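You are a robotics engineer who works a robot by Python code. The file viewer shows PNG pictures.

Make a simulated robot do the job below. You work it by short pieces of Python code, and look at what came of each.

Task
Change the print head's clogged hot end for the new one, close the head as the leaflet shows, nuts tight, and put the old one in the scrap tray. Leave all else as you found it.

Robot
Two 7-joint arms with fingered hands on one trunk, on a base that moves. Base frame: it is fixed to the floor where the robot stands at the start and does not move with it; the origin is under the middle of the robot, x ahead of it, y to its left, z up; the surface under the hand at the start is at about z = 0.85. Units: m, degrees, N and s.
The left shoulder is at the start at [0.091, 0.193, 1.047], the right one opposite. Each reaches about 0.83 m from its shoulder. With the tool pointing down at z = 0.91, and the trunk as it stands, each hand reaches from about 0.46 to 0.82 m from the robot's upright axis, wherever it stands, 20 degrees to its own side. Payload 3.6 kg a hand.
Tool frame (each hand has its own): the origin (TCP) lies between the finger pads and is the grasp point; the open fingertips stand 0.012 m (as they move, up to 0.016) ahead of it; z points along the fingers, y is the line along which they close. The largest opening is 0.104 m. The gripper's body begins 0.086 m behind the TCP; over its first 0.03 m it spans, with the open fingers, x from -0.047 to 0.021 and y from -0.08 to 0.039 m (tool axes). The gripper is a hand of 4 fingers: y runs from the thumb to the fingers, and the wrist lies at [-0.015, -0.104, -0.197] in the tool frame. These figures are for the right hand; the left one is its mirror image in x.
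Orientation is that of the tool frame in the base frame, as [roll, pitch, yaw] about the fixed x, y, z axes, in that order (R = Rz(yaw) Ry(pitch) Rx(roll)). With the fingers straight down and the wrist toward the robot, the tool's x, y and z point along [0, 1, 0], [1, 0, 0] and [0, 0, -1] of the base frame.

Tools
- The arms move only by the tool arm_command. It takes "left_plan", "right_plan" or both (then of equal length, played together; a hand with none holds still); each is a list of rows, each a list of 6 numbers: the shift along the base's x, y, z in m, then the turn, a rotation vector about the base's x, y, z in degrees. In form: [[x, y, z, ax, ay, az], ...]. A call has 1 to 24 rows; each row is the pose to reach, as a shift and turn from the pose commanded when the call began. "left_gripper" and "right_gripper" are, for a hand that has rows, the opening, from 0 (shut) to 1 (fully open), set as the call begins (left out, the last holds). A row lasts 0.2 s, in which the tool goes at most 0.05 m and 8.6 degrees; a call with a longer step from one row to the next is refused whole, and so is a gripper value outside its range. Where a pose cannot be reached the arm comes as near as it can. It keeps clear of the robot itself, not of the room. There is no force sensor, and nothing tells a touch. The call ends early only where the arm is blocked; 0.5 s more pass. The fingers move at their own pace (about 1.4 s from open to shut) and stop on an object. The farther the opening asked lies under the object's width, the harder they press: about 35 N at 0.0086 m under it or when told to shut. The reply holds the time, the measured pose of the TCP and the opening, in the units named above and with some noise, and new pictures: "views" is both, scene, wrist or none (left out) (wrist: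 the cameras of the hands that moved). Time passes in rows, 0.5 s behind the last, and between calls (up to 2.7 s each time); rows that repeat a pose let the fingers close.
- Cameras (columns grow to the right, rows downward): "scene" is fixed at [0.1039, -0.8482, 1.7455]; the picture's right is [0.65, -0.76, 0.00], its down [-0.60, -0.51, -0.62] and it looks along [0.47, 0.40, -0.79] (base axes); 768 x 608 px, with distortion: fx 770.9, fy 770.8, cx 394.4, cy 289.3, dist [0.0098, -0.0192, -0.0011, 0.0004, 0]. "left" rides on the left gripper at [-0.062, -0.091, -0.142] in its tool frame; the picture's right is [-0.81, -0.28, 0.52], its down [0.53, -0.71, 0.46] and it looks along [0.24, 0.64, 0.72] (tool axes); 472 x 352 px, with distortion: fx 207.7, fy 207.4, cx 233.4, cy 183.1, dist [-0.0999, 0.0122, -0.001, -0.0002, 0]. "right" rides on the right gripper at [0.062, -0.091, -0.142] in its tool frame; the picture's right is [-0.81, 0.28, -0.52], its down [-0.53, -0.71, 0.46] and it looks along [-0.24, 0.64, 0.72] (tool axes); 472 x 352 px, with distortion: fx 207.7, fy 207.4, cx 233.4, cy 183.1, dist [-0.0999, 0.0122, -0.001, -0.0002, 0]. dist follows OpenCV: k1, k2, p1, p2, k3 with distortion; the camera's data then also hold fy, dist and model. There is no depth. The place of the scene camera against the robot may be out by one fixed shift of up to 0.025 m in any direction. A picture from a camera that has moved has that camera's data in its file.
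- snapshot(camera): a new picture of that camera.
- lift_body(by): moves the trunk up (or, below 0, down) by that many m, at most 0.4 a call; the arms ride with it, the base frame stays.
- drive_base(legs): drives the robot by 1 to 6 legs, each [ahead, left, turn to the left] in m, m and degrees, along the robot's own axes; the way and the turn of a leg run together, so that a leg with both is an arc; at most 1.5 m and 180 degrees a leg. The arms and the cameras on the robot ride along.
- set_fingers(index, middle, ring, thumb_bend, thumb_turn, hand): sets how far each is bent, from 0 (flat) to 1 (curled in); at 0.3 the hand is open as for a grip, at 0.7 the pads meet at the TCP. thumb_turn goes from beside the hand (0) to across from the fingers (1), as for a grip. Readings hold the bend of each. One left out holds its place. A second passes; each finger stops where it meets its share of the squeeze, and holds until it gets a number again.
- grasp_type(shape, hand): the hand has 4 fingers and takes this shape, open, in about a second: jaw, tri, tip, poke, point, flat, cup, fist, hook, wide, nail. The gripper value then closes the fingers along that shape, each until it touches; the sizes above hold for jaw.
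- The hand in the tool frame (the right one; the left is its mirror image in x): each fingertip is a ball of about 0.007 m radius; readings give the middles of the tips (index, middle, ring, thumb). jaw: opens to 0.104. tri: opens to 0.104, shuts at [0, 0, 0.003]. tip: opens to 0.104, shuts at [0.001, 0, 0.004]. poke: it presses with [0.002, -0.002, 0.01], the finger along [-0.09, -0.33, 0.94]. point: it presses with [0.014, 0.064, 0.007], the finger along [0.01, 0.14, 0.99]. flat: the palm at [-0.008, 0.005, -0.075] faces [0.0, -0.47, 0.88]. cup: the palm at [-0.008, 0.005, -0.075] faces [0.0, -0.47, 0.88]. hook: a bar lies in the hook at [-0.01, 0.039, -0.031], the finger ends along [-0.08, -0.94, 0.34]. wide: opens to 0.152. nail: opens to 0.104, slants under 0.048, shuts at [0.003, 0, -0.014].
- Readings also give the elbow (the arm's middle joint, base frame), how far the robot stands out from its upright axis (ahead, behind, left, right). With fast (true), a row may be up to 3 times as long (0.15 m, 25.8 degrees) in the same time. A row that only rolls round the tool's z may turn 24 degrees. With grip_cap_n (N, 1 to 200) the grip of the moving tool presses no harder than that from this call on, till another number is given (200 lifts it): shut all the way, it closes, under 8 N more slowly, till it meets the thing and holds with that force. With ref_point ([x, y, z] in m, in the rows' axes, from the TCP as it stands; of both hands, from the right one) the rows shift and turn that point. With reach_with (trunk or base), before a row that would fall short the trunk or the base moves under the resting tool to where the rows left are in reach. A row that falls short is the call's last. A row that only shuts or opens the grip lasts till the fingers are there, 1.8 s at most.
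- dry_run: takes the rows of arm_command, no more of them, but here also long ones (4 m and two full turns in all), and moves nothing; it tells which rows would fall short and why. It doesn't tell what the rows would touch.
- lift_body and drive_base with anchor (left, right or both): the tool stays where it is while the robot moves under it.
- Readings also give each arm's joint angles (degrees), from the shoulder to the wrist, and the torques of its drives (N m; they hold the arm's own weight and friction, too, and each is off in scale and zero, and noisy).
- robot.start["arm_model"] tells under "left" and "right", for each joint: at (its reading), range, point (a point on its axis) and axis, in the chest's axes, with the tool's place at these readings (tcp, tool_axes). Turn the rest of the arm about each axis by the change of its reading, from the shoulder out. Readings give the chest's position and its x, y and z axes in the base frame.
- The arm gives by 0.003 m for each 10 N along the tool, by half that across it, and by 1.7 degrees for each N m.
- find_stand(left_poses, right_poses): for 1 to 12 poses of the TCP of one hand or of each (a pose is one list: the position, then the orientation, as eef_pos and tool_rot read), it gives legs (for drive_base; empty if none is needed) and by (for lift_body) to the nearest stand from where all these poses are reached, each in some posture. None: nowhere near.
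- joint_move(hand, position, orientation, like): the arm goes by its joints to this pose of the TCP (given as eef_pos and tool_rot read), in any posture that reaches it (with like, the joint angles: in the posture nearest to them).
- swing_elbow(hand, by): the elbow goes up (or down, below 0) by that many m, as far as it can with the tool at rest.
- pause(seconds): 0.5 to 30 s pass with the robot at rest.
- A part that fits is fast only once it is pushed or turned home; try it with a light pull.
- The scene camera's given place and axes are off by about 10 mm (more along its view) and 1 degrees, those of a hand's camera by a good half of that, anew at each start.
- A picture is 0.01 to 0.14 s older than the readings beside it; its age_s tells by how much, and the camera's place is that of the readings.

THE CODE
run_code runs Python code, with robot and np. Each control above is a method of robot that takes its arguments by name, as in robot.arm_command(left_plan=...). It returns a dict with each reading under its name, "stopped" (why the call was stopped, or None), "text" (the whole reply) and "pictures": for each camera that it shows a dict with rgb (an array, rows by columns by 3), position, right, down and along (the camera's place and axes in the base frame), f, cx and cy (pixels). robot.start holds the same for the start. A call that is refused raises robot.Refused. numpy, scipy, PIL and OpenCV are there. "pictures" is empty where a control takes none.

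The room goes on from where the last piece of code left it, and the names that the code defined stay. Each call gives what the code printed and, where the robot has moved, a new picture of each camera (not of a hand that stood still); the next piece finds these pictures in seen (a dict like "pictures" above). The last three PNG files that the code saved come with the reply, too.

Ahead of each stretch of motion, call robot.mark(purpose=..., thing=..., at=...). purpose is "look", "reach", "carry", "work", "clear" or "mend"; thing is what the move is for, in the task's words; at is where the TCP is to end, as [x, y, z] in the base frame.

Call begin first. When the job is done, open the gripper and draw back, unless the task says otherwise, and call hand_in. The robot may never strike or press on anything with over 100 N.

Request:
begin()

```text
The code runs in /workdir/runs/start0.
clock: 0.0
left_eef_pos: [0.5587, 0.1636, 1.03]
left_tool_rot: [179.9, 0.1, 90.1]
left_grip_width: 0.1037
left_shape: jaw
left_bend: [0.3, 0.3, 0.3, 0.3, 0.97]
left_fingertips: [[-0.0061, 0.0587, 0.0029], [0.0105, 0.059, 0.0045], [0.028, 0.06, -0.0006], [-0.0003, -0.0587, 0.0018]]
left_joint angles: [115.0, 34.9, -38.7, 106.6, 56.2, -115.2, 46.4]
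left_joint torques: [15.26, 0.55, 4.2, 0.64, -0.36, 0.55, 0.09]
left_elbow: [0.3558, 0.3575, 1.0205]
right_eef_pos: [0.4153, -0.1636, 1.0268]
right_tool_rot: [180.0, -0.1, 90.1]
right_grip_width: 0.1038
right_shape: jaw
right_bend: [0.3, 0.3, 0.3, 0.3, 0.97]
right_fingertips: [[0.0061, 0.0584, 0.0026], [-0.0106, 0.0589, 0.0044], [-0.0279, 0.0587, 0.0003], [0.0003, -0.0591, 0.002]]
right_joint angles: [125.8, 51.2, -45.7, 135.2, -96.5, 115.2, -106.2]
right_joint torques: [10.88, 0.81, 5.14, -4.14, -0.67, -0.15, -0.07]
right_elbow: [0.3018, -0.4243, 1.0712]
trunk travel left (down, up): [-0.275, 0.261]
robot x, y, heading: [-0.0024, 0.0005, -0.0]
stands out: [0.634, 0.288, 0.433, 0.497]
chest position: [0.0744, -0.0003, 1.0584]
chest axes: [[0.8142, 0.0, -0.5806], [0.0, 1.0, 0.0], [0.5806, 0.0, 0.8142]]
at 0 s; pictures: scene, right, left
```

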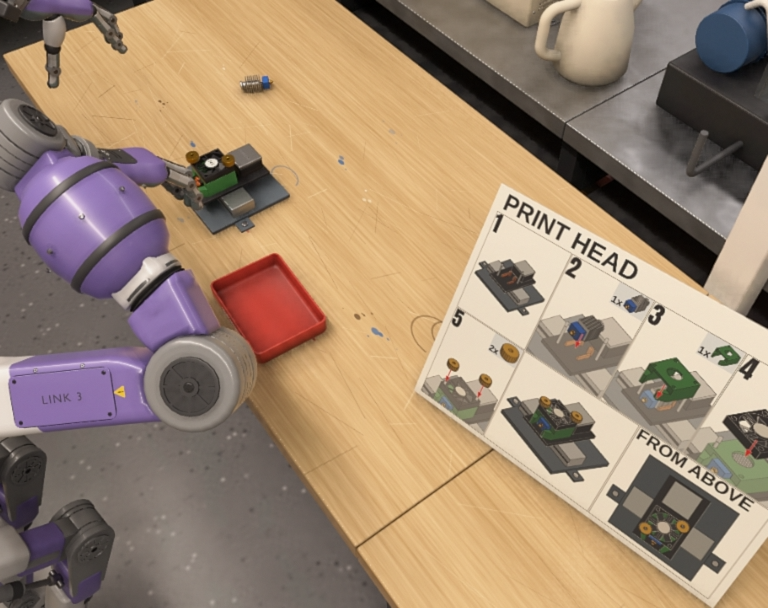

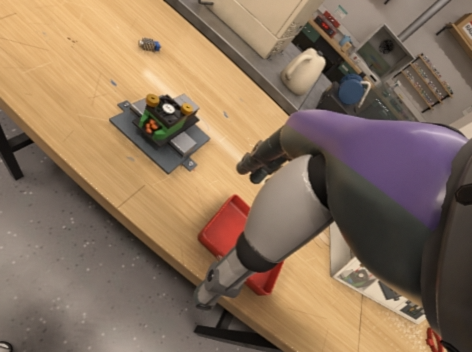

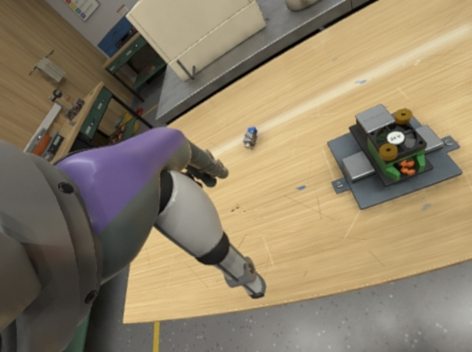

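```python
import numpy as np, cv2
from PIL import Image
print(robot.start.keys())
P=robot.start['pictures']
for k,v in P.items():
    print(k,{a:b for a,b in v.items() if a!='rgb'})
def crop(img,box,s,name):
    im=Image.fromarray(np.asarray(img).astype(np.uint8)).crop(box)
    im=im.resize((int(im.width*s),int(im.height*s)),Image.LANCZOS); im.save(name)
sc=P['scene']['rgb']
crop(sc,(410,170,768,608),3,'leaf.png')
crop(sc,(160,60,340,250),6,'head.png')
print(robot.start['arm_model'])
print([m for m in dir(robot) if not m.startswith('_')])
```

```text
dict_keys(['stopped', 'text', 'clock', 'left_eef_pos', 'left_tool_rot', 'left_grip_width', 'left_shape', 'left_bend', 'left_fingertips', 'left_joint angles', 'left_joint torques', 'left_elbow', 'right_eef_pos', 'right_tool_rot', 'right_grip_width', 'right_shape', 'right_bend', 'right_fingertips', 'right_joint angles', 'right_joint torques', 'right_elbow', 'trunk travel left (down, up)', 'robot x, y, heading', 'stands out', 'chest position', 'chest axes', 'pictures', 'arm_model'])
scene {'position': array([ 0.1039, -0.8482,  1.7455]), 'right': array([ 0.6533, -0.7571,  0.    ]), 'down': array([-0.5962, -0.5144, -0.6164]), 'along': array([ 0.4667,  0.4027, -0.7875]), 'f': 770.9, 'cx': 394.4, 'cy': 289.3, 'fy': 770.8, 'dist': array([ 0.0098, -0.0192, -0.0011,  0.0004,  0.    ]), 'model': 'radial', 'age_s': 0.033}
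right {'position': array([ 0.3252, -0.1015,  1.1692]), 'right': array([ 0.2764, -0.8106,  0.5162]), 'down': array([-0.7129, -0.5331, -0.4556]), 'along': array([ 0.6446, -0.242 , -0.7252]), 'f': 207.7, 'cx': 233.4, 'cy': 183.1, 'fy': 207.4, 'dist': array([-0.0999,  0.0122, -0.001 , -0.0002,  0.    ]), 'model': 'radial', 'age_s': 0.029}
left {'position': array([0.4679, 0.1012, 1.1746]), 'right': array([-0.2748, -0.8102, -0.5178]), 'down': array([-0.7126,  0.5332, -0.456 ]), 'along': array([ 0.6455,  0.2437, -0.7238]), 'f': 207.7, 'cx': 233.4, 'cy': 183.1, 'fy': 207.4, 'dist': array([-0.0999,  0.0122, -0.001 , -0.0002,  0.    ]), 'model': 'radial', 'age_s': 0.046}
{'left': {'at': [115.05, 34.9, -38.73, 106.56, 56.17, -115.17, 46.35], 'range': [[-66.0, 170.0], [-23.0, 147.0], [-147.0, 147.0], [2.0, 144.0], [-164.0, 164.0], [-115.0, 115.0], [-172.0, 172.0]], 'point': [[0.02, 0.1246, 0.0], [0.02, 0.1926, 0.0], [0.0896, 0.2462, 0.0325], [0.2517, 0.3561, 0.1334], [0.2523, 0.3075, 0.2169], [0.2097, 0.1792, 0.3586], [0.2622, 0.1792, 0.3421]], 'axis': [[0.0, -1.0, 0.0], [-0.4234, 0.0, 0.906], [-0.743, -0.5721, -0.3472], [0.6692, -0.6398, -0.3779], [0.2175, 0.655, -0.7237], [-0.2177, -0.6902, -0.6901], [-0.9536, -0.0001, 0.3009]], 'slides': [False, False, False, False, False, False, False], 'tcp': [0.4093, 0.1643, 0.2586], 'tool_axes': [[-0.0001, 1.0, 0.0], [0.8143, 0.0, 0.5805], [0.5805, 0.0, -0.8143]]}, 'right': {'at': [125.77, 51.17, -45.69, 135.25, -96.55, 115.16, -106.15], 'range': [[-66.0, 170.0], [-23.0, 147.0], [-147.0, 147.0], [2.0, 144.0], [-164.0, 164.0], [-115.0, 115.0], [-172.0, 172.0]], 'point': [[0.02, -0.1246, 0.0], [0.02, -0.1926, 0.0], [0.0676, -0.2655, 0.0343], [0.18, -0.4226, 0.1404], [0.1609, -0.3492, 0.2003], [0.0963, -0.179, 0.2724], [0.1487, -0.1789, 0.2559]],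 'axis': [[0.0, -1.0, 0.0], [0.5845, 0.0, -0.8114], [0.5088, -0.779, 0.3665], [-0.8598, -0.438, 0.2626], [-0.3303, 0.8691, 0.3682], [-0.2889, 0.2782, -0.916], [0.9537, 0.0006, -0.3006]], 'slides': [False, False, False, False, False, False, False], 'tcp': [0.2958, -0.1638, 0.1725], 'tool_axes': [[-0.0005, 1.0, 0.0002], [0.8141, 0.0003, 0.5808], [0.5808, 0.0005, -0.8141]]}}
['Refused', 'start']
at 0 s; pictures: leaf.png, head.png
```

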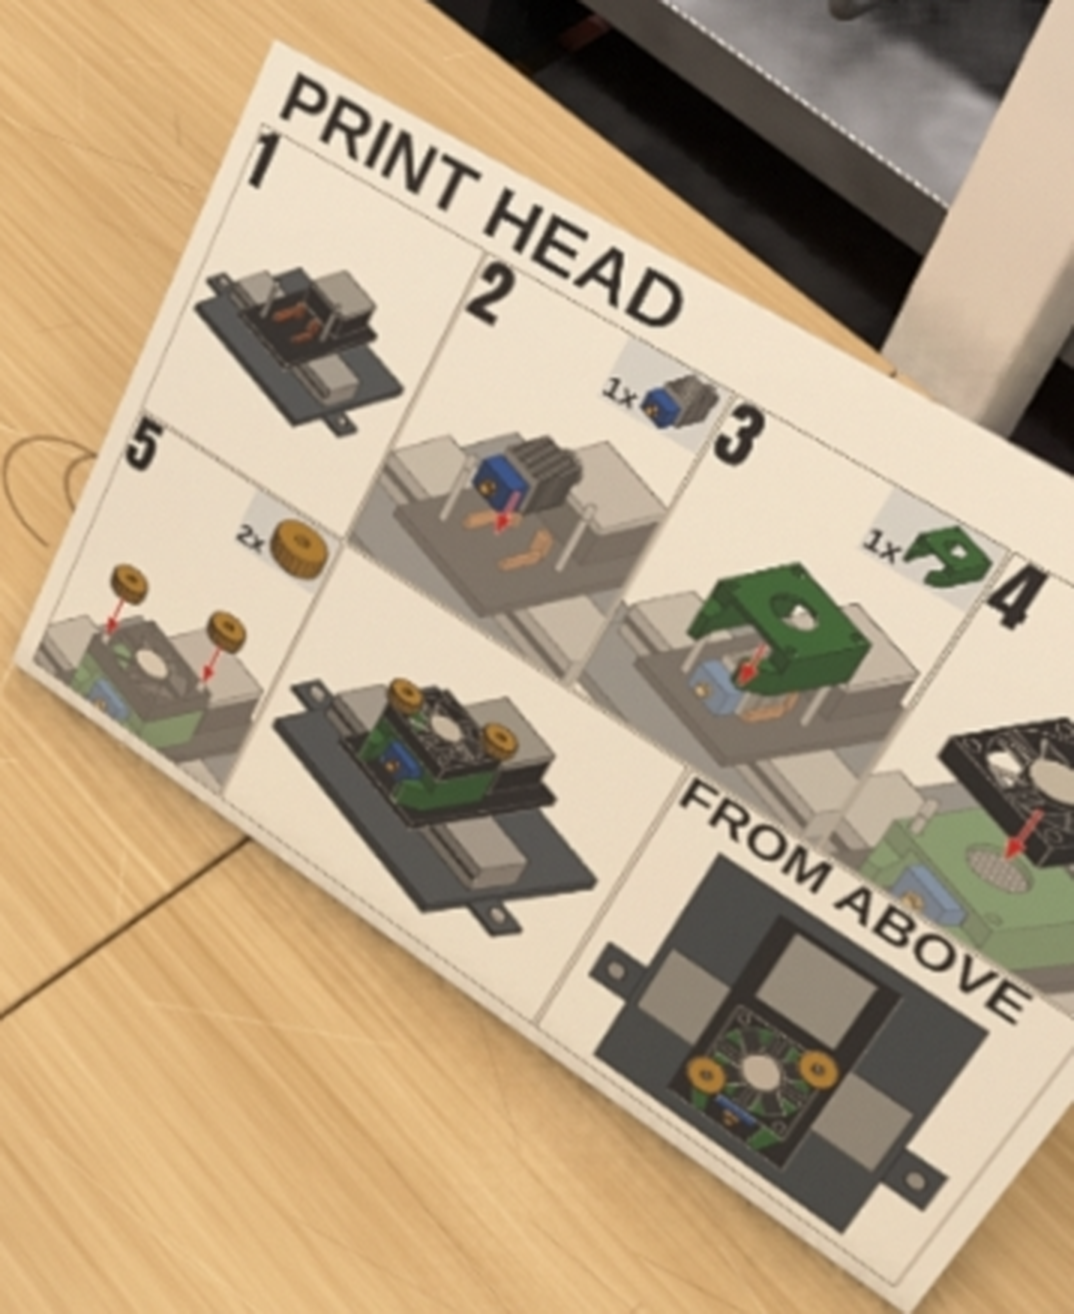

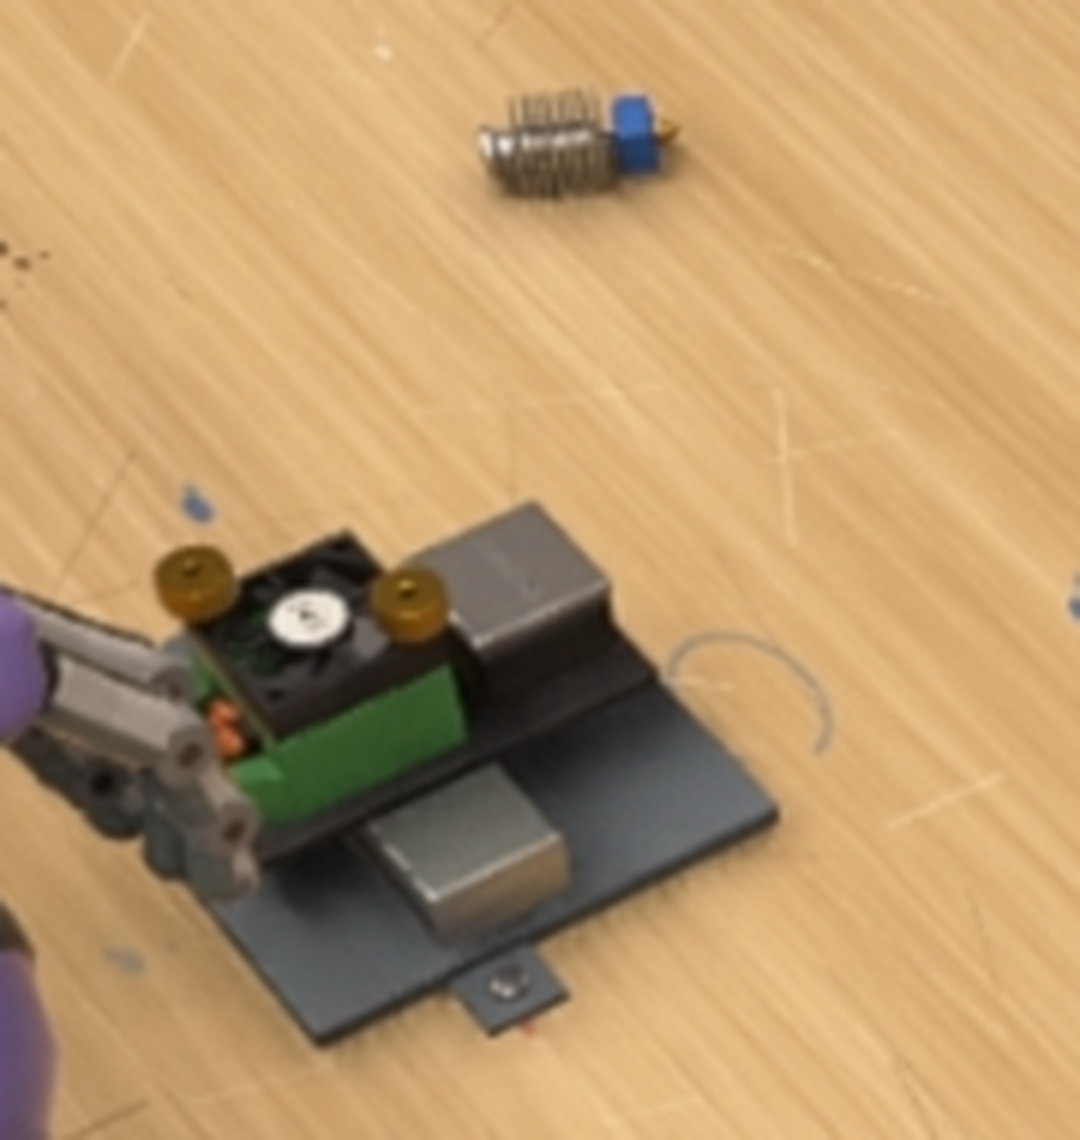

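```python
def snap(cam,n=1):
    ims=[];
    for i in range(n):
        r=robot.snapshot(camera=cam); p=r['pictures'][cam]; ims.append(np.asarray(p['rgb']).astype(float))
    p=dict(p); p['rgb']=np.mean(ims,0); p['r']={k:v for k,v in r.items() if k not in('pictures','text')}
    return p
S0=snap('scene',6); L0=snap('left',6); R0=snap('right',6)
print(S0['r'].keys())
crop(L0['rgb'],(320,85,472,215),7,'l.png')
crop(R0['rgb'],(100,75,220,180),8,'r.png')
crop(S0['rgb'],(560,290,768,608),4,'leaf.png')
```

```text
dict_keys(['stopped', 'taken'])
at 0 s; pictures: l.png, r.png, leaf.png
```

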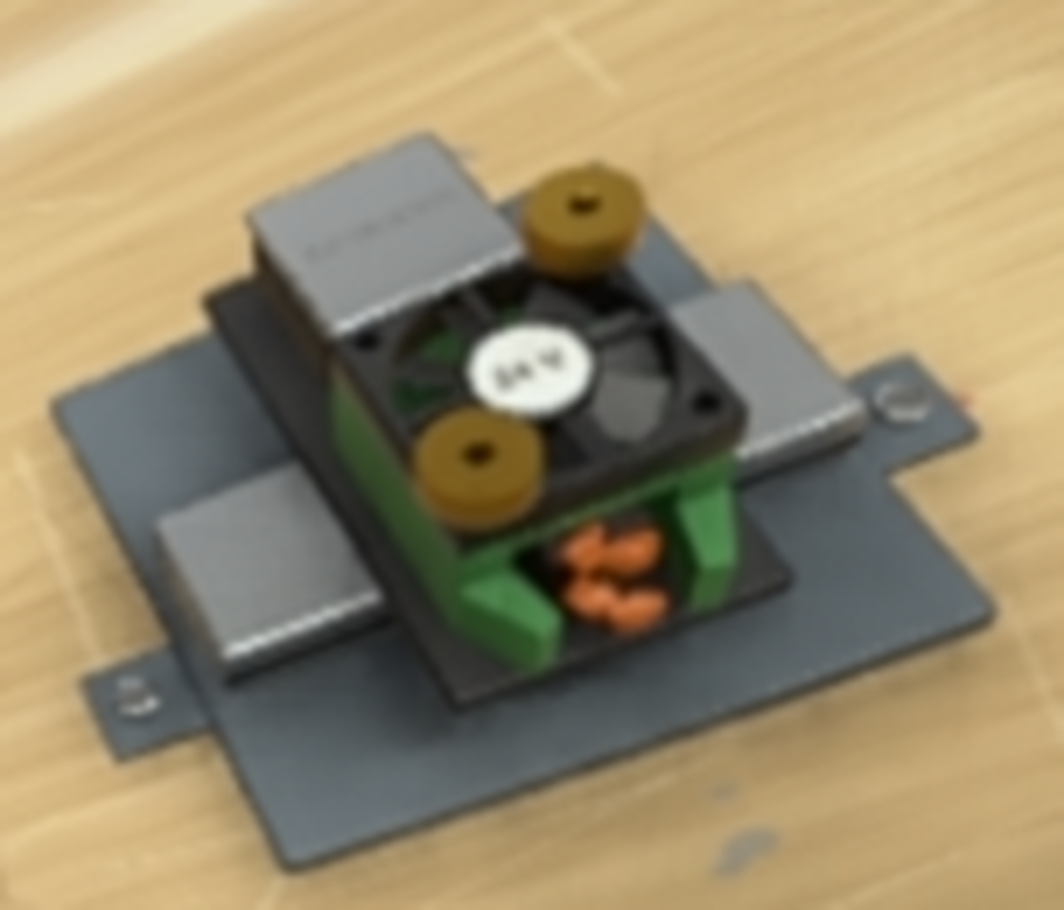

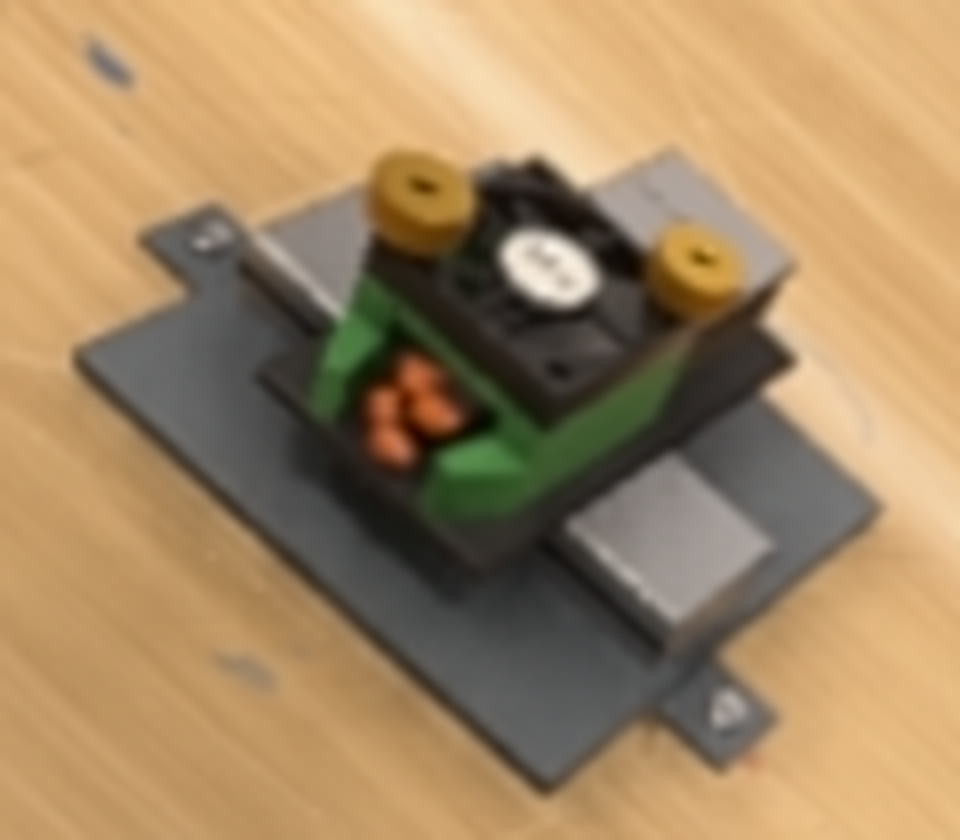

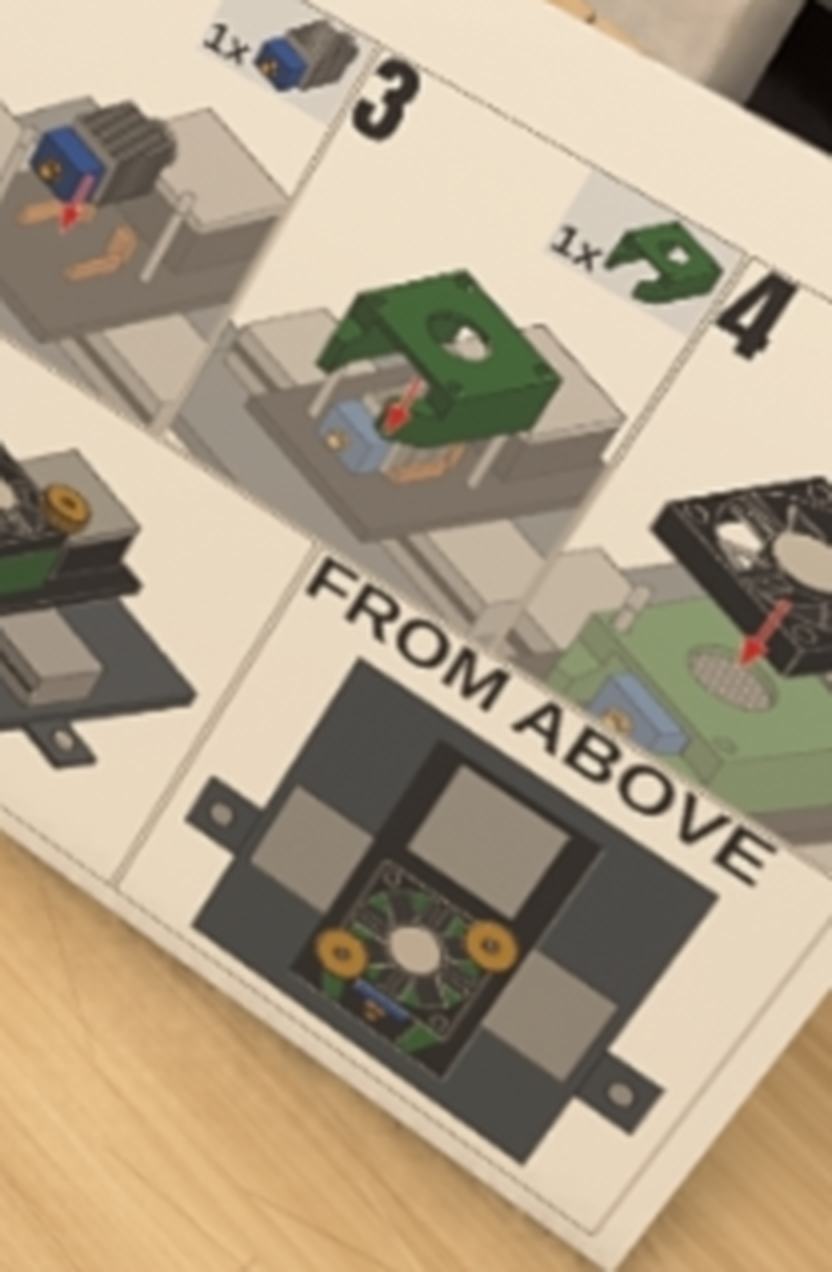

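```python
from scipy.spatial.transform import Rotation as Rot
from scipy.optimize import least_squares
def Kof(p): return np.array([[p['f'],0,p['cx']],[0,p['fy'],p['cy']],[0,0,1.]])
def Rof(p):
    M=np.array([p['right'],p['down'],p['along']]).T
    u,s,vt=np.linalg.svd(M); return u@vt
def ray(p,uv):
    x=cv2.undistortPointsIter(np.array([[uv]],float),Kof(p),np.array(p['dist']),None,None,(3,50,1e-9))[0,0]
    d=Rof(p)@np.array([x[0],x[1],1]); return np.array(p['position']),d/np.linalg.norm(d)
def proj(p,X):
    X=np.atleast_2d(np.array(X,float)); Xc=(X-p['position'])@Rof(p)
    x=Xc[:,0]/Xc[:,2]; y=Xc[:,1]/Xc[:,2]; k1,k2,p1,p2,k3=p['dist']; r2=x*x+y*y
    f=1+k1*r2+k2*r2**2+k3*r2**3
    xd=x*f+2*p1*x*y+p2*(r2+2*x*x); yd=y*f+p1*(r2+2*y*y)+2*p2*x*y
    return np.stack([p['f']*xd+p['cx'],p['fy']*yd+p['cy']],1)
def tri(obs):
    A=np.zeros((3,3)); b=np.zeros(3); rs=[ray(p,uv) for p,uv in obs]
    for o,d in rs:
        M=np.eye(3)-np.outer(d,d); A+=M; b+=M@o
    X=np.linalg.solve(A,b)
    return X,[round(1000*np.linalg.norm(np.cross(X-o,d)),1) for o,d in rs]
def onz(p,uv,z):
    o,d=ray(p,uv); return o+d*(z-o[2])/d[2]
def un(uv,o,s): return (o[0]+uv[0]/s-0.5,o[1]+uv[1]/s-0.5)
l=lambda u,v:(L0,un((u,v),(320,85),7)); r_=lambda u,v:(R0,un((u,v),(100,75),8)); s_=lambda u,v:(S0,un((u,v),(160,60),6))
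F={'nutA':[l(478,454),r_(423,186),s_(192,570)],
'nutB':[l(584,204),r_(703,258),s_(407,590)],
'fanc':[l(531,369),r_(549,269),s_(309,617)],
'pFL':[l(288,864),r_(75,355)],
'pFR':[l(995,608),r_(545,783),s_(320,1036)],
'pRR':[r_(884,508),s_(778,810)],
'scR':[l(902,401),r_(729,709),s_(509,984)],
'scL':[l(137,695),r_(211,237)],
'mRR':[l(427,132),r_(795,266),s_(608,581)],
'mRL':[l(248,214),r_(672,148),s_(533,502)],
'hFR':[l(706,402),r_(560,370),s_(275,693)],
'hRL':[l(367,341),s_(343,545)],
'cFR':[l(793,574),r_(483,570)],
'cFL':[l(458,705),r_(257,375)],
'cRR':[r_(797,358),s_(657,675)],
}
np.set_printoptions(precision=4,suppress=True,linewidth=150)
for k,o in F.items():
    print(k,*tri(o), tri([x for x in o if x[0] is not S0])[0] if sum(x[0] is not S0 for x in o)>1 else '')
print(onz(S0,un((560,150),(160,60),6),0.86),onz(L0,(250,138),0.86),onz(R0,(149,45),0.86))
print('tray',[onz(S0,u,0.875) for u in[(212,285),(274,253),(328,322),(263,360)]])
crop(L0['rgb'],(225,113,275,163),12,'l.png')
crop(R0['rgb'],(125,20,175,70),12,'r.png')
crop(S0['rgb'],(230,60,280,110),12,'s.png')
```

```text
nutA [ 0.5905 -0.0085  0.9302] [np.float64(5.1), np.float64(7.0), np.float64(8.6)] [ 0.5879 -0.0057  0.9399]
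nutB [ 0.6224 -0.0568  0.9296] [np.float64(4.1), np.float64(6.2), np.float64(8.3)] [ 0.62   -0.0534  0.9378]
fanc [ 0.6065 -0.0328  0.9168] [np.float64(4.9), np.float64(6.6), np.float64(8.3)] [ 0.6038 -0.0297  0.9262]
pFL [0.5697 0.0463 0.8626] [np.float64(5.6), np.float64(5.6)] [0.5697 0.0463 0.8626]
pFR [ 0.5456 -0.0909  0.8451] [np.float64(7.7), np.float64(6.3), np.float64(8.0)] [ 0.5452 -0.0874  0.8554]
pRR [ 0.6831 -0.1198  0.8425] [np.float64(6.7), np.float64(6.7)] 
scR [ 0.5912 -0.1151  0.8458] [np.float64(6.2), np.float64(5.1), np.float64(8.5)] [ 0.5913 -0.112   0.8538]
scL [0.6192 0.0483 0.8639] [np.float64(4.6), np.float64(4.6)] [0.6192 0.0483 0.8639]
mRR [ 0.6771 -0.0688  0.9018] [np.float64(4.3), np.float64(5.8), np.float64(7.9)] [ 0.6735 -0.0653  0.9104]
mRL [ 0.6847 -0.0293  0.903 ] [np.float64(4.2), np.float64(7.6), np.float64(8.8)] [ 0.6778 -0.0256  0.9148]
hFR [ 0.583  -0.048   0.9162] [np.float64(5.1), np.float64(6.1), np.float64(8.5)] [ 0.582  -0.045   0.9246]
hRL [ 0.6313 -0.0214  0.9133] [np.float64(5.4), np.float64(5.4)] 
cFR [ 0.5621 -0.0524  0.8842] [np.float64(3.8), np.float64(3.8)] [ 0.5621 -0.0524  0.8842]
cFL [0.5722 0.0081 0.8863] [np.float64(4.6), np.float64(4.6)] [0.5722 0.0081 0.8863]
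cRR [ 0.6806 -0.0786  0.8704] [np.float64(7.4), np.float64(7.4)] 
[0.8205 0.1141 0.86  ] [0.8361 0.1305 0.86  ] [0.8343 0.139  0.86  ]
tray [array([ 0.4541, -0.1991,  0.875 ]), array([ 0.5546, -0.2225,  0.875 ]), array([ 0.5159, -0.3709,  0.875 ]), array([ 0.4139, -0.3484,  0.875 ])]
at 0 s; pictures: l.png, r.png, s.png
```

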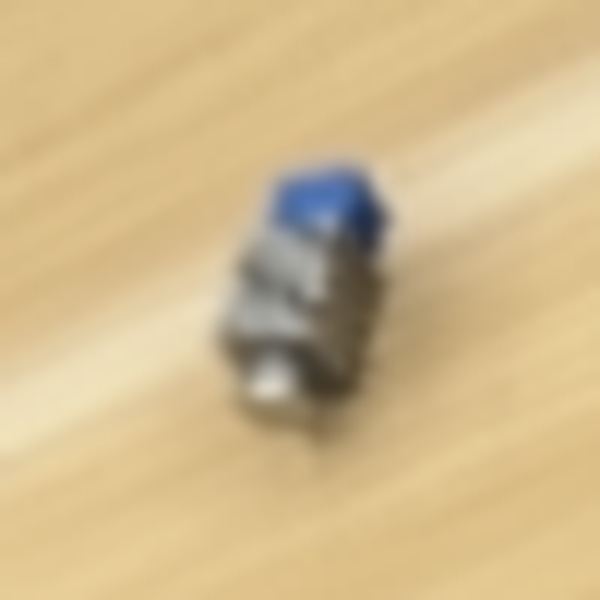

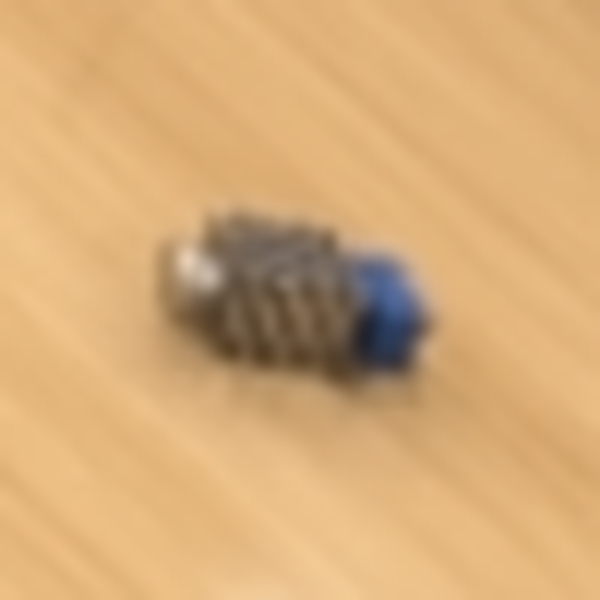

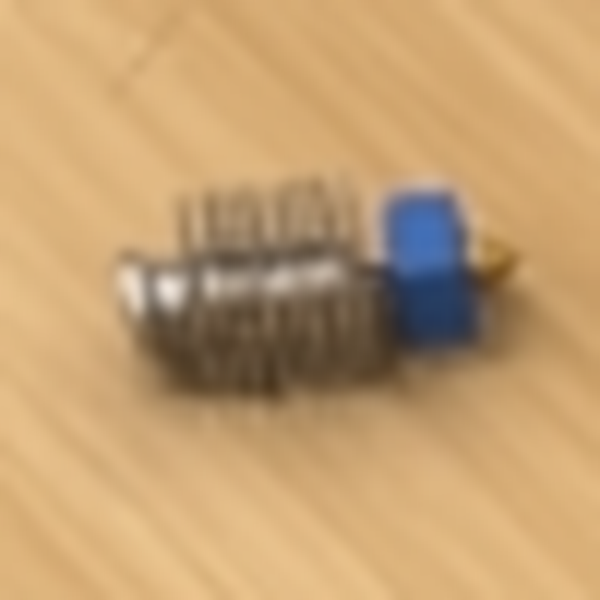

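```python
AM=robot.start['arm_model']
def fk(h,q,chest=None):
    m=AM[h]; R=np.eye(3); t=np.zeros(3); pts=[]; axs=[]
    for i in range(7):
        a=np.array(m['axis'][i]); a=a/np.linalg.norm(a); p=np.array(m['point'][i])
        pts.append(R@p+t); axs.append(R@a)
        Ri=Rot.from_rotvec(a*np.radians(q[i]-m['at'][i])).as_matrix()
        t=t+R@(p-Ri@p); R=R@Ri
    cp,ca=chest if chest is not None else CH
    T=np.array(m['tool_axes']).T; u,s,vt=np.linalg.svd(T); T=u@vt
    return cp+ca@(R@np.array(m['tcp'])+t), ca@R@T, np.array([cp+ca@p for p in pts]), np.array([ca@a for a in axs])
CH=(np.array(robot.start['chest position']),np.array(robot.start['chest axes']).T)
def Rdown(yaw): return Rot.from_euler('xyz',[180,0,yaw],degrees=True).as_matrix()
def ik(h,pos,R,q0,chest=None,it=60):
    q=np.array(q0,float); rg=np.array(AM[h]['range'])
    for k in range(it):
        p,Rc,pts,axs=fk(h,q,chest)
        e=np.r_[pos-p,0.2*Rot.from_matrix(R@Rc.T).as_rotvec()]
        if np.linalg.norm(e)<2e-4: break
        J=np.vstack([np.cross(axs,p-pts).T,0.2*axs.T])
        act=np.ones(7,bool)
        for _ in range(4):
            Jm=J*act; dq=np.degrees(Jm.T@np.linalg.solve(Jm@Jm.T+1e-4*np.eye(6),e))
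            bad=((q<=rg[:,0]+1e-6)&(dq<0))|((q>=rg[:,1]-1e-6)&(dq>0))
            if not (bad&act).any(): break
            act&=~bad
        dq*=min(1,15/np.abs(dq).max()); q=np.clip(q+dq,rg[:,0],rg[:,1])
    return q,np.linalg.norm(e)
print(fk('left',AM['left']['at'])[:2])
def sweep(h,pos,chest=None):
    q0=AM[h]['at']; q0,e=ik(h,np.array(pos),Rdown(90),q0,chest,200); out=[round(e,4)]
    for sgn in(-1,1):
        q=q0; y=90
        while abs(y-90)<300:
            q2,e=ik(h,np.array(pos),Rdown(y+5*sgn),q,chest)
            if e>1e-3: break
            q=q2; y+=5*sgn
        out.append((y,np.round(q)))
    return out
for h in('left','right'):
    for pos in([.589,-.007,.935],[.621,-.055,.935],[.83,.13,.865]):
        print(h,pos,sweep(h,pos))
```

```text
(array([0.5578, 0.164 , 1.0313]), array([[-0.    ,  1.    , -0.0001],
       [ 1.    ,  0.    ,  0.    ],
       [ 0.    , -0.0001, -1.    ]]))
left [0.589, -0.007, 0.935] [np.float64(0.0001), (-40, array([ 126.,   -2.,  -51.,   27.,   93., -113.,  -92.])), (190, array([ 146.,  -19., -127.,   32.,  114., -115.,  138.]))]
left [0.621, -0.055, 0.935] [np.float64(0.0), (-15, array([125.,  -5., -48.,  27.,  87., -98., -71.])), (160, array([ 134.,  -21.,  -85.,   30.,   57., -115.,  111.]))]
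left [0.83, 0.13, 0.865] [np.float64(0.0334), (90, array([123.,   3., -71.,  17.,  60., -56.,  16.])), (90, array([123.,   3., -71.,  17.,  60., -56.,  16.]))]
right [0.589, -0.007, 0.935] [np.float64(0.0001), (-15, array([ 147.,  -19., -133.,   31.,  -60.,  115.,  -40.])), (140, array([ 117.,   27.,  -61.,   91., -105.,   78., -170.]))]
right [0.621, -0.055, 0.935] [np.float64(0.0), (-15, array([ 142.,  -17., -136.,   21.,  -65.,  115.,  -50.])), (135, array([ 126.,   34.,  -75.,   86.,  -95.,   68., -172.]))]
right [0.83, 0.13, 0.865] [np.float64(0.0934), (90, array([ 124.,  -15.,  -96.,   23., -114.,   53., -132.])), (90, array([ 124.,  -15.,  -96.,   23., -114.,   53., -132.]))]
at 0 s; pictures: none, as the robot has not moved
```

```python
from PIL import ImageDraw
def pose(r,h): return np.array(r[h+'_eef_pos']),Rot.from_euler('xyz',r[h+'_tool_rot'],degrees=True).as_matrix()
def tips(r,h):
    p,R=pose(r,h); return p+np.array(r[h+'_fingertips'])@R.T
def show(p,box,s,name,pts=(),lines=(),circ=(),gam=1.0,grid=0):
    a=255*(np.clip(np.asarray(p['rgb'],float),0,255)/255)**gam
    im=Image.fromarray(a.astype(np.uint8)).crop(box); im=im.resize((int(im.width*s),int(im.height*s)),Image.BICUBIC)
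    d=ImageDraw.Draw(im); f=lambda uv:((uv[0]+.5-box[0])*s,(uv[1]+.5-box[1])*s)
    for X in pts:
        u,v=f(proj(p,X)[0]); d.line([u-5,v,u+5,v],fill=(255,0,0)); d.line([u,v-5,u,v+5],fill=(255,0,0))
    for L in lines:
        d.line([f(x) for x in proj(p,L)],fill=(0,255,255),width=1)
    for X,rad in circ:
        w=np.array(X)-p['position']; w/=np.linalg.norm(w); a1=np.cross(w,[.3,.5,.1]); a1/=np.linalg.norm(a1); a2=np.cross(w,a1)
        t=np.linspace(0,2*np.pi,40)[:,None]
        d.line([f(x) for x in proj(p,X+rad*(np.cos(t)*a1+np.sin(t)*a2))],fill=(255,255,0),width=1)
    if name: im.save(name)
    return im
st=robot.start
show(L0,(160,130,290,310),6,'l.png',circ=[(x,.007) for x in tips(st,'left')])
show(R0,(180,130,310,320),6,'r.png',circ=[(x,.007) for x in tips(st,'right')])
show(S0,(20,0,230,230),5,'s.png',circ=[(x,.007) for x in np.r_[tips(st,'right'),tips(st,'left')]])
print(robot.snapshot(camera='left')['taken'])
```

```text
at 0 s; pictures: l.png, r.png, s.png
```

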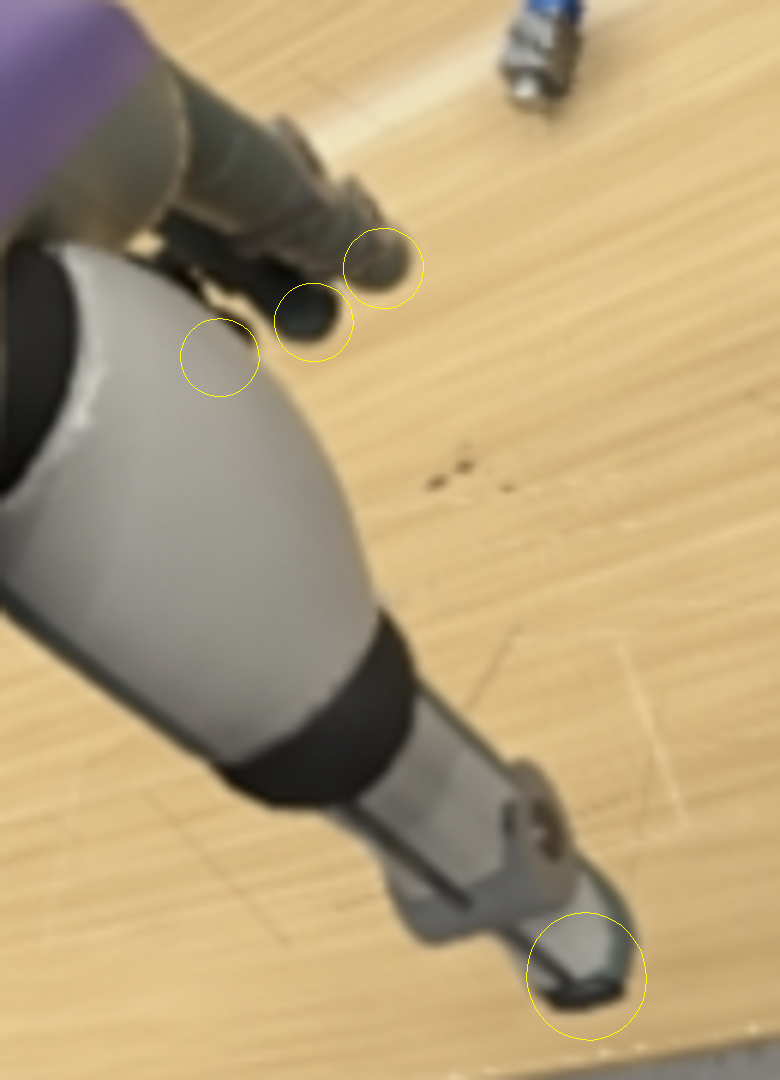

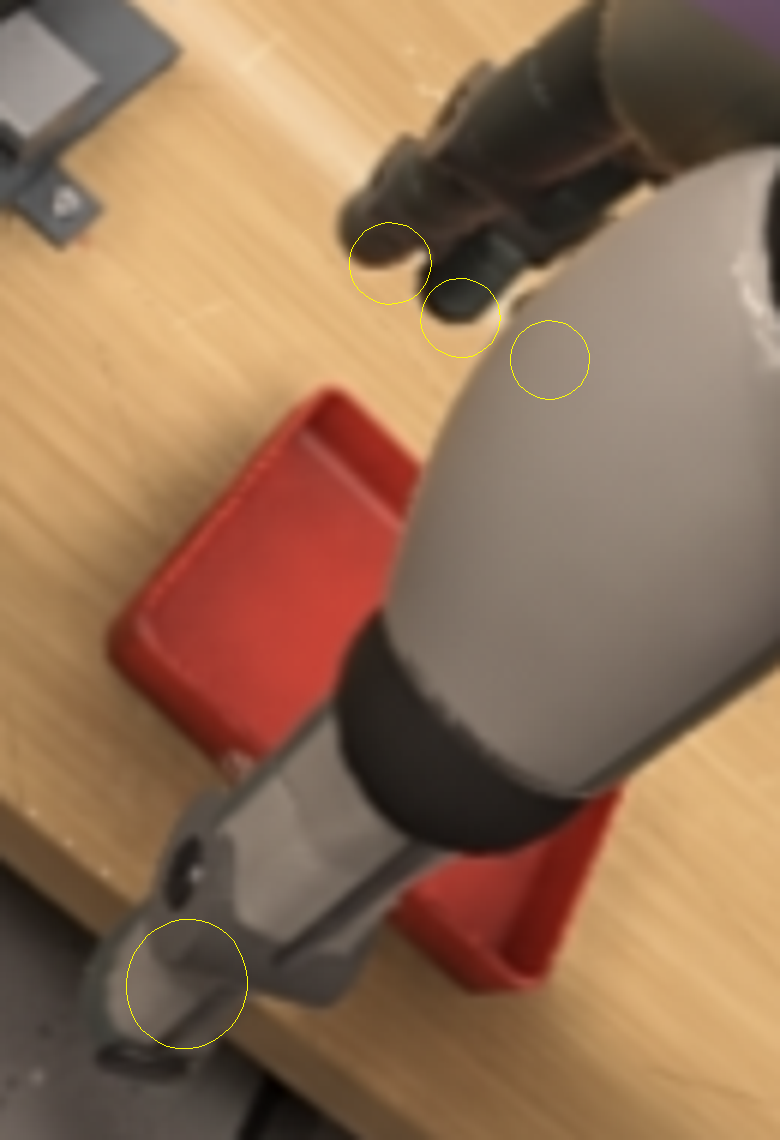

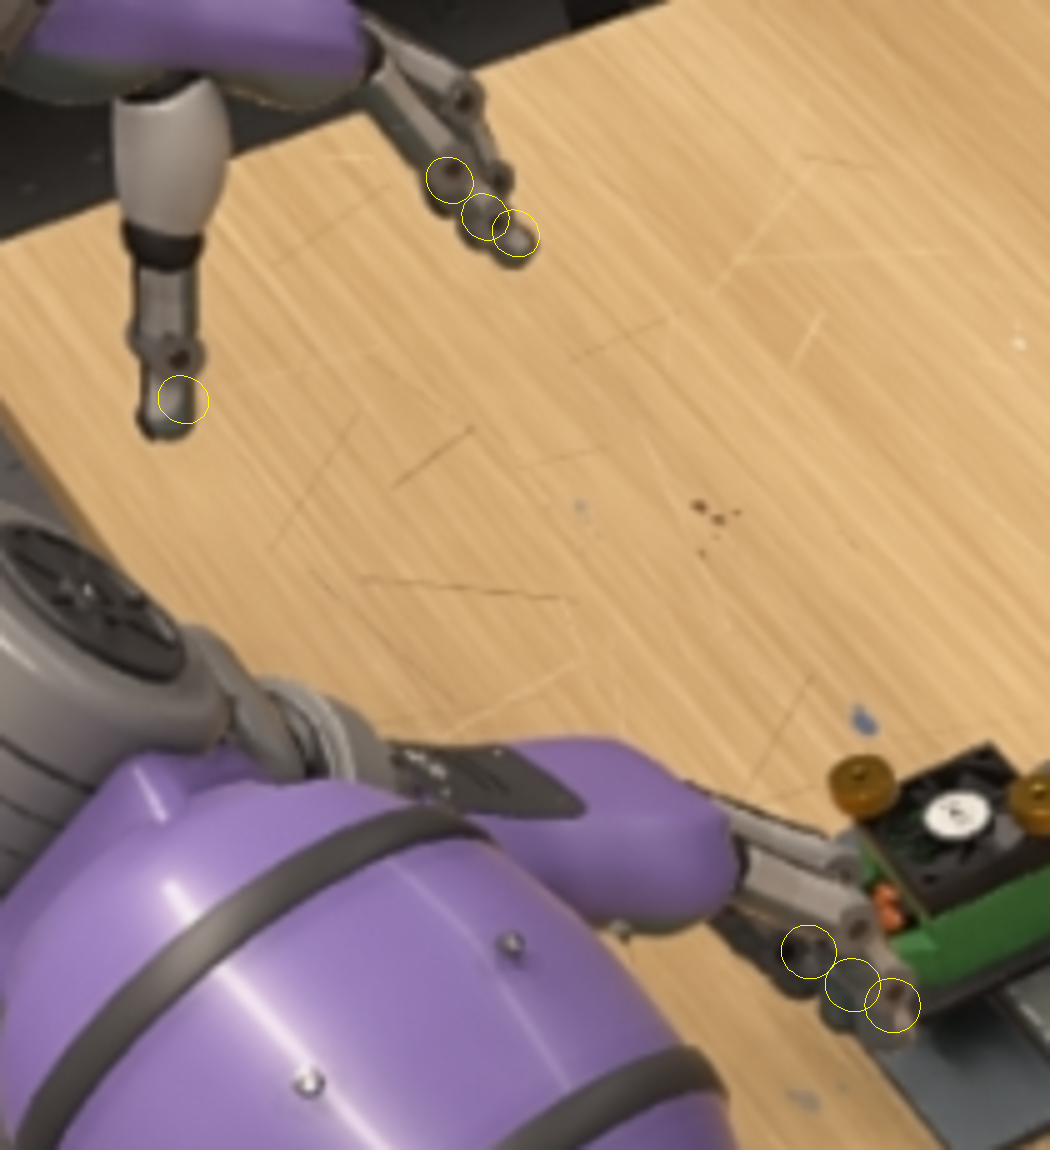

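```python
print('table edge',[onz(S0,u,0.85) for u in[(5,58),(40,110),(262,410),(380,595)]])
print('leaflet foot',[onz(S0,u,0.85) for u in[(416,391),(712,604)]])
def dry(h,poses,r=None,**k):
    r=r or LAST
    p0,R0_=CMD[h]
    rows=[list(np.array(p)-p0)+list(np.degrees(Rot.from_matrix(R@R0_.T).as_rotvec())) for p,R in poses]
    return robot.dry_run(**{h+'_plan':[[float(x) for x in rw] for rw in rows]},**k)['text']
LAST=robot.start
CMD={h:pose(st,h) for h in('left','right')}
for dx in(0,0.08):
  for nm,P_ in(('A',[.589-dx,-.007,.935]),('B',[.621-dx,-.055,.935])):
    print(dx,nm,dry('left',[(P_,Rdown(y)) for y in (90,60,30,0,-20,-40,-60,-80)]))
    print(dx,nm,dry('left',[(P_,Rdown(y)) for y in (90,110,130,150,170,190,210)]))
print(robot.find_stand(left_poses=[[.589,-.007,.935,180,0,-30],[.589,-.007,.935,180,0,150],[.621,-.055,.935,180,0,-30],[.621,-.055,.935,180,0,150],[.83,.13,.865,180,0,135],[.49,-.26,.9,180,0,-11]])['text'])
```

```text
table edge [array([0.5724, 0.5459, 0.85  ]), array([0.5277, 0.3603, 0.85  ]), array([ 0.3684, -0.3902,  0.85  ]), array([ 0.293 , -0.6635,  0.85  ])]
leaflet foot [array([ 0.5227, -0.525 ,  0.85  ]), array([ 0.5279, -0.9508,  0.85  ])]
0 A left hand would fall short: row 7, 8 (row 7: joint 6 at its end (1 is at the shoulder); short by 0.001 m and 15.0 degrees; no clear posture reaches the last pose from here; it does with the base 0.1 m ahead and 0.0 to the left; it does with the tool turned by [5.0, -30.0, 0.0] degrees about the base axes; with reach_with the robot looks for a place from which the rows are in reach)
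left fingertips at the last pose, as now bent (base frame): [[0.53, -0.01, 0.933], [0.532, -0.027, 0.932], [0.534, -0.044, 0.936], [0.647, 0.004, 0.935]]
0 A left hand would fall short: row 7 (row 7: the arm would meet the robot's body; short by 0.0 m and 17.0 degrees; no clear posture reaches the last pose from here; it does with the base 0.1 m ahead and 0.0 to the left; it does with the tool turned by [-26.0, -15.0, 0.0] degrees about the base axes; with reach_with the robot looks for a place from which the rows are in reach)
left fingertips at the last pose, as now bent (base frame): [[0.565, 0.047, 0.933], [0.549, 0.039, 0.932], [0.534, 0.032, 0.936], [0.618, -0.057, 0.935]]
0 B left hand would fall short: row 6, 7, 8 (row 6: the arm is stretched; short by 0.002 m and 20.0 degrees; no clear posture reaches the last pose from here; it does with the base 0.2 m ahead and 0.0 to the left; with reach_with the robot looks for a place from which the rows are in reach)
left fingertips at the last pose, as now bent (base frame): [[0.562, -0.058, 0.933], [0.564, -0.075, 0.932], [0.566, -0.092, 0.936], [0.679, -0.044, 0.935]]
0 B left hand would fall short: row 5, 6, 7 (row 5: the arm would meet the robot's body; short by 0.0 m and 10.0 degrees; no clear posture reaches the last pose from here; it does with the base 0.141 m ahead and -0.141 to the left; with reach_with the robot looks for a place from which the rows are in reach)
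left fingertips at the last pose, as now bent (base frame): [[0.597, -0.001, 0.933], [0.581, -0.009, 0.932], [0.566, -0.016, 0.936], [0.65, -0.105, 0.935]]
0.08 A every row is in reach
left fingertips at the last pose, as now bent (base frame): [[0.45, -0.01, 0.933], [0.452, -0.027, 0.932], [0.454, -0.044, 0.936], [0.567, 0.004, 0.935]]
0.08 A every row is in reach
left fingertips at the last pose, as now bent (base frame): [[0.485, 0.047, 0.933], [0.469, 0.039, 0.932], [0.454, 0.032, 0.936], [0.538, -0.057, 0.935]]
0.08 B left hand would fall short: row 8 (row 8: joint 6 at its end (1 is at the shoulder); short by 0.0 m and 10.0 degrees; no clear posture reaches the last pose from here; it does with the base 0.1 m ahead and 0.0 to the left; it does with the tool turned by [5.0, -30.0, 0.0] degrees about the base axes; with reach_with the robot looks for a place from which the rows are in reach)
left fingertips at the last pose, as now bent (base frame): [[0.482, -0.058, 0.933], [0.484, -0.075, 0.932], [0.486, -0.092, 0.936], [0.599, -0.044, 0.935]]
0.08 B left hand would fall short: row 4, 5, 6, 7 (row 4: the arm would meet the other arm; short by 0.0 m and 19.0 degrees; no clear posture reaches the last pose from here; it does with the base 0.0 m ahead and -0.1 to the left; it does with the tool turned by [-13.0, -7.0, 0.0] degrees about the base axes; with reach_with the robot looks for a place from which the rows are in reach)
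left fingertips at the last pose, as now bent (base frame): [[0.517, -0.001, 0.933], [0.501, -0.009, 0.932], [0.486, -0.016, 0.936], [0.57, -0.105, 0.935]]
legs: [[0.225, -0.075, 0.0]]
by: 0.0
at 0 s; pictures: scene
```

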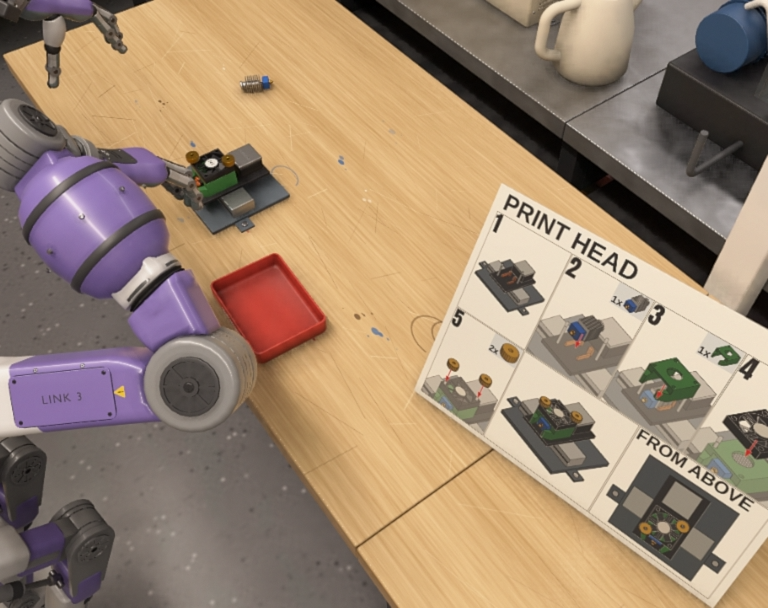

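```python
def Rz(a): return Rot.from_euler('z',a,degrees=True).as_matrix()
def rowsof(h,poses):
    p0,R0_=CMD[h]
    return [[float(x) for x in list(np.array(p)-p0)+list(np.degrees(Rot.from_matrix(R@R0_.T).as_rotvec()))] for p,R in poses]
def emu(b,poses):
    Rb=Rz(b[2]); return [(Rb.T@(np.array(p)-[b[0],b[1],0]),Rb.T@R) for p,R in poses]
rp=(np.array([0.25,-0.42,0.95]),Rdown(120))
for b in [(0.10,0,-12),(0.12,-0.05,-12),(0.12,-0.05,0),(0.14,0.0,-20)]:
    print('=====',b)
    T={'A':[([.589,-.007,.935],Rdown(y)) for y in (90,50,10,-30,-50,-10,50,110,150,170,190)],
       'B':[([.621,-.055,.935],Rdown(y)) for y in (90,50,10,-30,-50,-10,50,110,150,170,190)],
       'new':[([.7,.13,.98],Rdown(70)),([.83,.13,.92],Rdown(135)),([.83,.13,.862],Rdown(135))],
       'tray':[([.6,-.03,.95],Rdown(-11)),([.49,-.26,.95],Rdown(-11)),([.49,-.26,.875],Rdown(-11))]}
    for k,ps in T.items():
        t=robot.dry_run(left_plan=rowsof('left',emu(b,ps)),right_plan=rowsof('right',[rp]*len(ps)))['text']
        print(k,[x[:150] for x in t.split('\n') if 'fingertips' not in x])
print('legs',onz(R0,(20,180),0),onz(R0,(195,330),0), 'knee',[onz(S0,(110,545),z) for z in(.3,.5,.7)])
# leaflet top-left corner from two cameras
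show(R0,(300,180,472,352),5,'r.png')
show(R0,(0,0,472,352),2,'r2.png',gam=.6)
```

```text
===== (0.1, 0, -12)
A ['right hand would fall short: row 1, 2, 3, 4, 5, 6, 7, 8, 9, 10, 11 (row 1: joint 1, 7 at its end (1 is at the shoulder); short by 0.089 m and 8.0 degr']
B ['right hand would fall short: row 1, 2, 3, 4, 5, 6, 7, 8, 9, 10, 11 (row 1: joint 1, 7 at its end (1 is at the shoulder); short by 0.089 m and 8.0 degr']
new ['right hand would fall short: row 1, 2, 3 (row 1: joint 1, 7 at its end (1 is at the shoulder); short by 0.089 m and 8.0 degrees; another posture of th']
tray ['right hand would fall short: row 1, 2, 3 (row 1: joint 1, 7 at its end (1 is at the shoulder); short by 0.088 m and 8.0 degrees; another posture of th']
===== (0.12, -0.05, -12)
A ['right hand would fall short: row 1, 2, 3, 4, 5, 6, 7, 8, 9, 10, 11 (row 1: joint 1, 7 at its end (1 is at the shoulder); short by 0.089 m and 8.0 degr']
B ['right hand would fall short: row 1, 2, 3, 4, 5, 6, 7, 8, 9, 10, 11 (row 1: joint 1, 7 at its end (1 is at the shoulder); short by 0.089 m and 8.0 degr']
new ['right hand would fall short: row 1, 2, 3 (row 1: joint 1, 7 at its end (1 is at the shoulder); short by 0.089 m and 8.0 degrees; another posture of th']
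tray ['right hand would fall short: row 1, 2, 3 (row 1: joint 1, 7 at its end (1 is at the shoulder); short by 0.088 m and 8.0 degrees; another posture of th']
===== (0.12, -0.05, 0)
A ['right hand would fall short: row 1, 2, 3, 4, 5, 6, 7, 8, 9, 10, 11 (row 1: joint 1, 7 at its end (1 is at the shoulder); short by 0.089 m and 8.0 degr']
B ['right hand would fall short: row 1, 2, 3, 4, 5, 6, 7, 8, 9, 10, 11 (row 1: joint 1, 7 at its end (1 is at the shoulder); short by 0.089 m and 8.0 degr']
new ['right hand would fall short: row 1, 2, 3 (row 1: joint 1, 7 at its end (1 is at the shoulder); short by 0.089 m and 8.0 degrees; another posture of th']
tray ['right hand would fall short: row 1, 2, 3 (row 1: joint 1, 7 at its end (1 is at the shoulder); short by 0.088 m and 8.0 degrees; another posture of th']
===== (0.14, 0.0, -20)
A ['left hand would fall short: row 11 (row 11: joint 1, 7 at its end (1 is at the shoulder); short by 0.002 m and 17.0 degrees; another posture of the ar', 'right hand would fall short: row 1, 2, 3, 4, 5, 6, 7, 8, 9, 10, 11 (row 1: joint 1, 7 at its end (1 is at the shoulder); short by 0.089 m and 8.0 degr']
B ['right hand would fall short: row 1, 2, 3, 4, 5, 6, 7, 8, 9, 10, 11 (row 1: joint 1, 7 at its end (1 is at the shoulder); short by 0.089 m and 8.0 degr']
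new ['right hand would fall short: row 1, 2, 3 (row 1: joint 1, 7 at its end (1 is at the shoulder); short by 0.089 m and 8.0 degrees; another posture of th']
tray ['right hand would fall short: row 1, 2, 3 (row 1: joint 1, 7 at its end (1 is at the shoulder); short by 0.088 m and 9.0 degrees; another posture of th']
legs [0.6241 0.5236 0.    ] [ 0.3795 -0.5857  0.    ] knee [array([ 0.1443, -0.1032,  0.3   ]), array([ 0.1388, -0.2063,  0.5   ]), array([ 0.1332, -0.3094,  0.7   ])]
at 0 s; pictures: scene, r.png, r2.png
```

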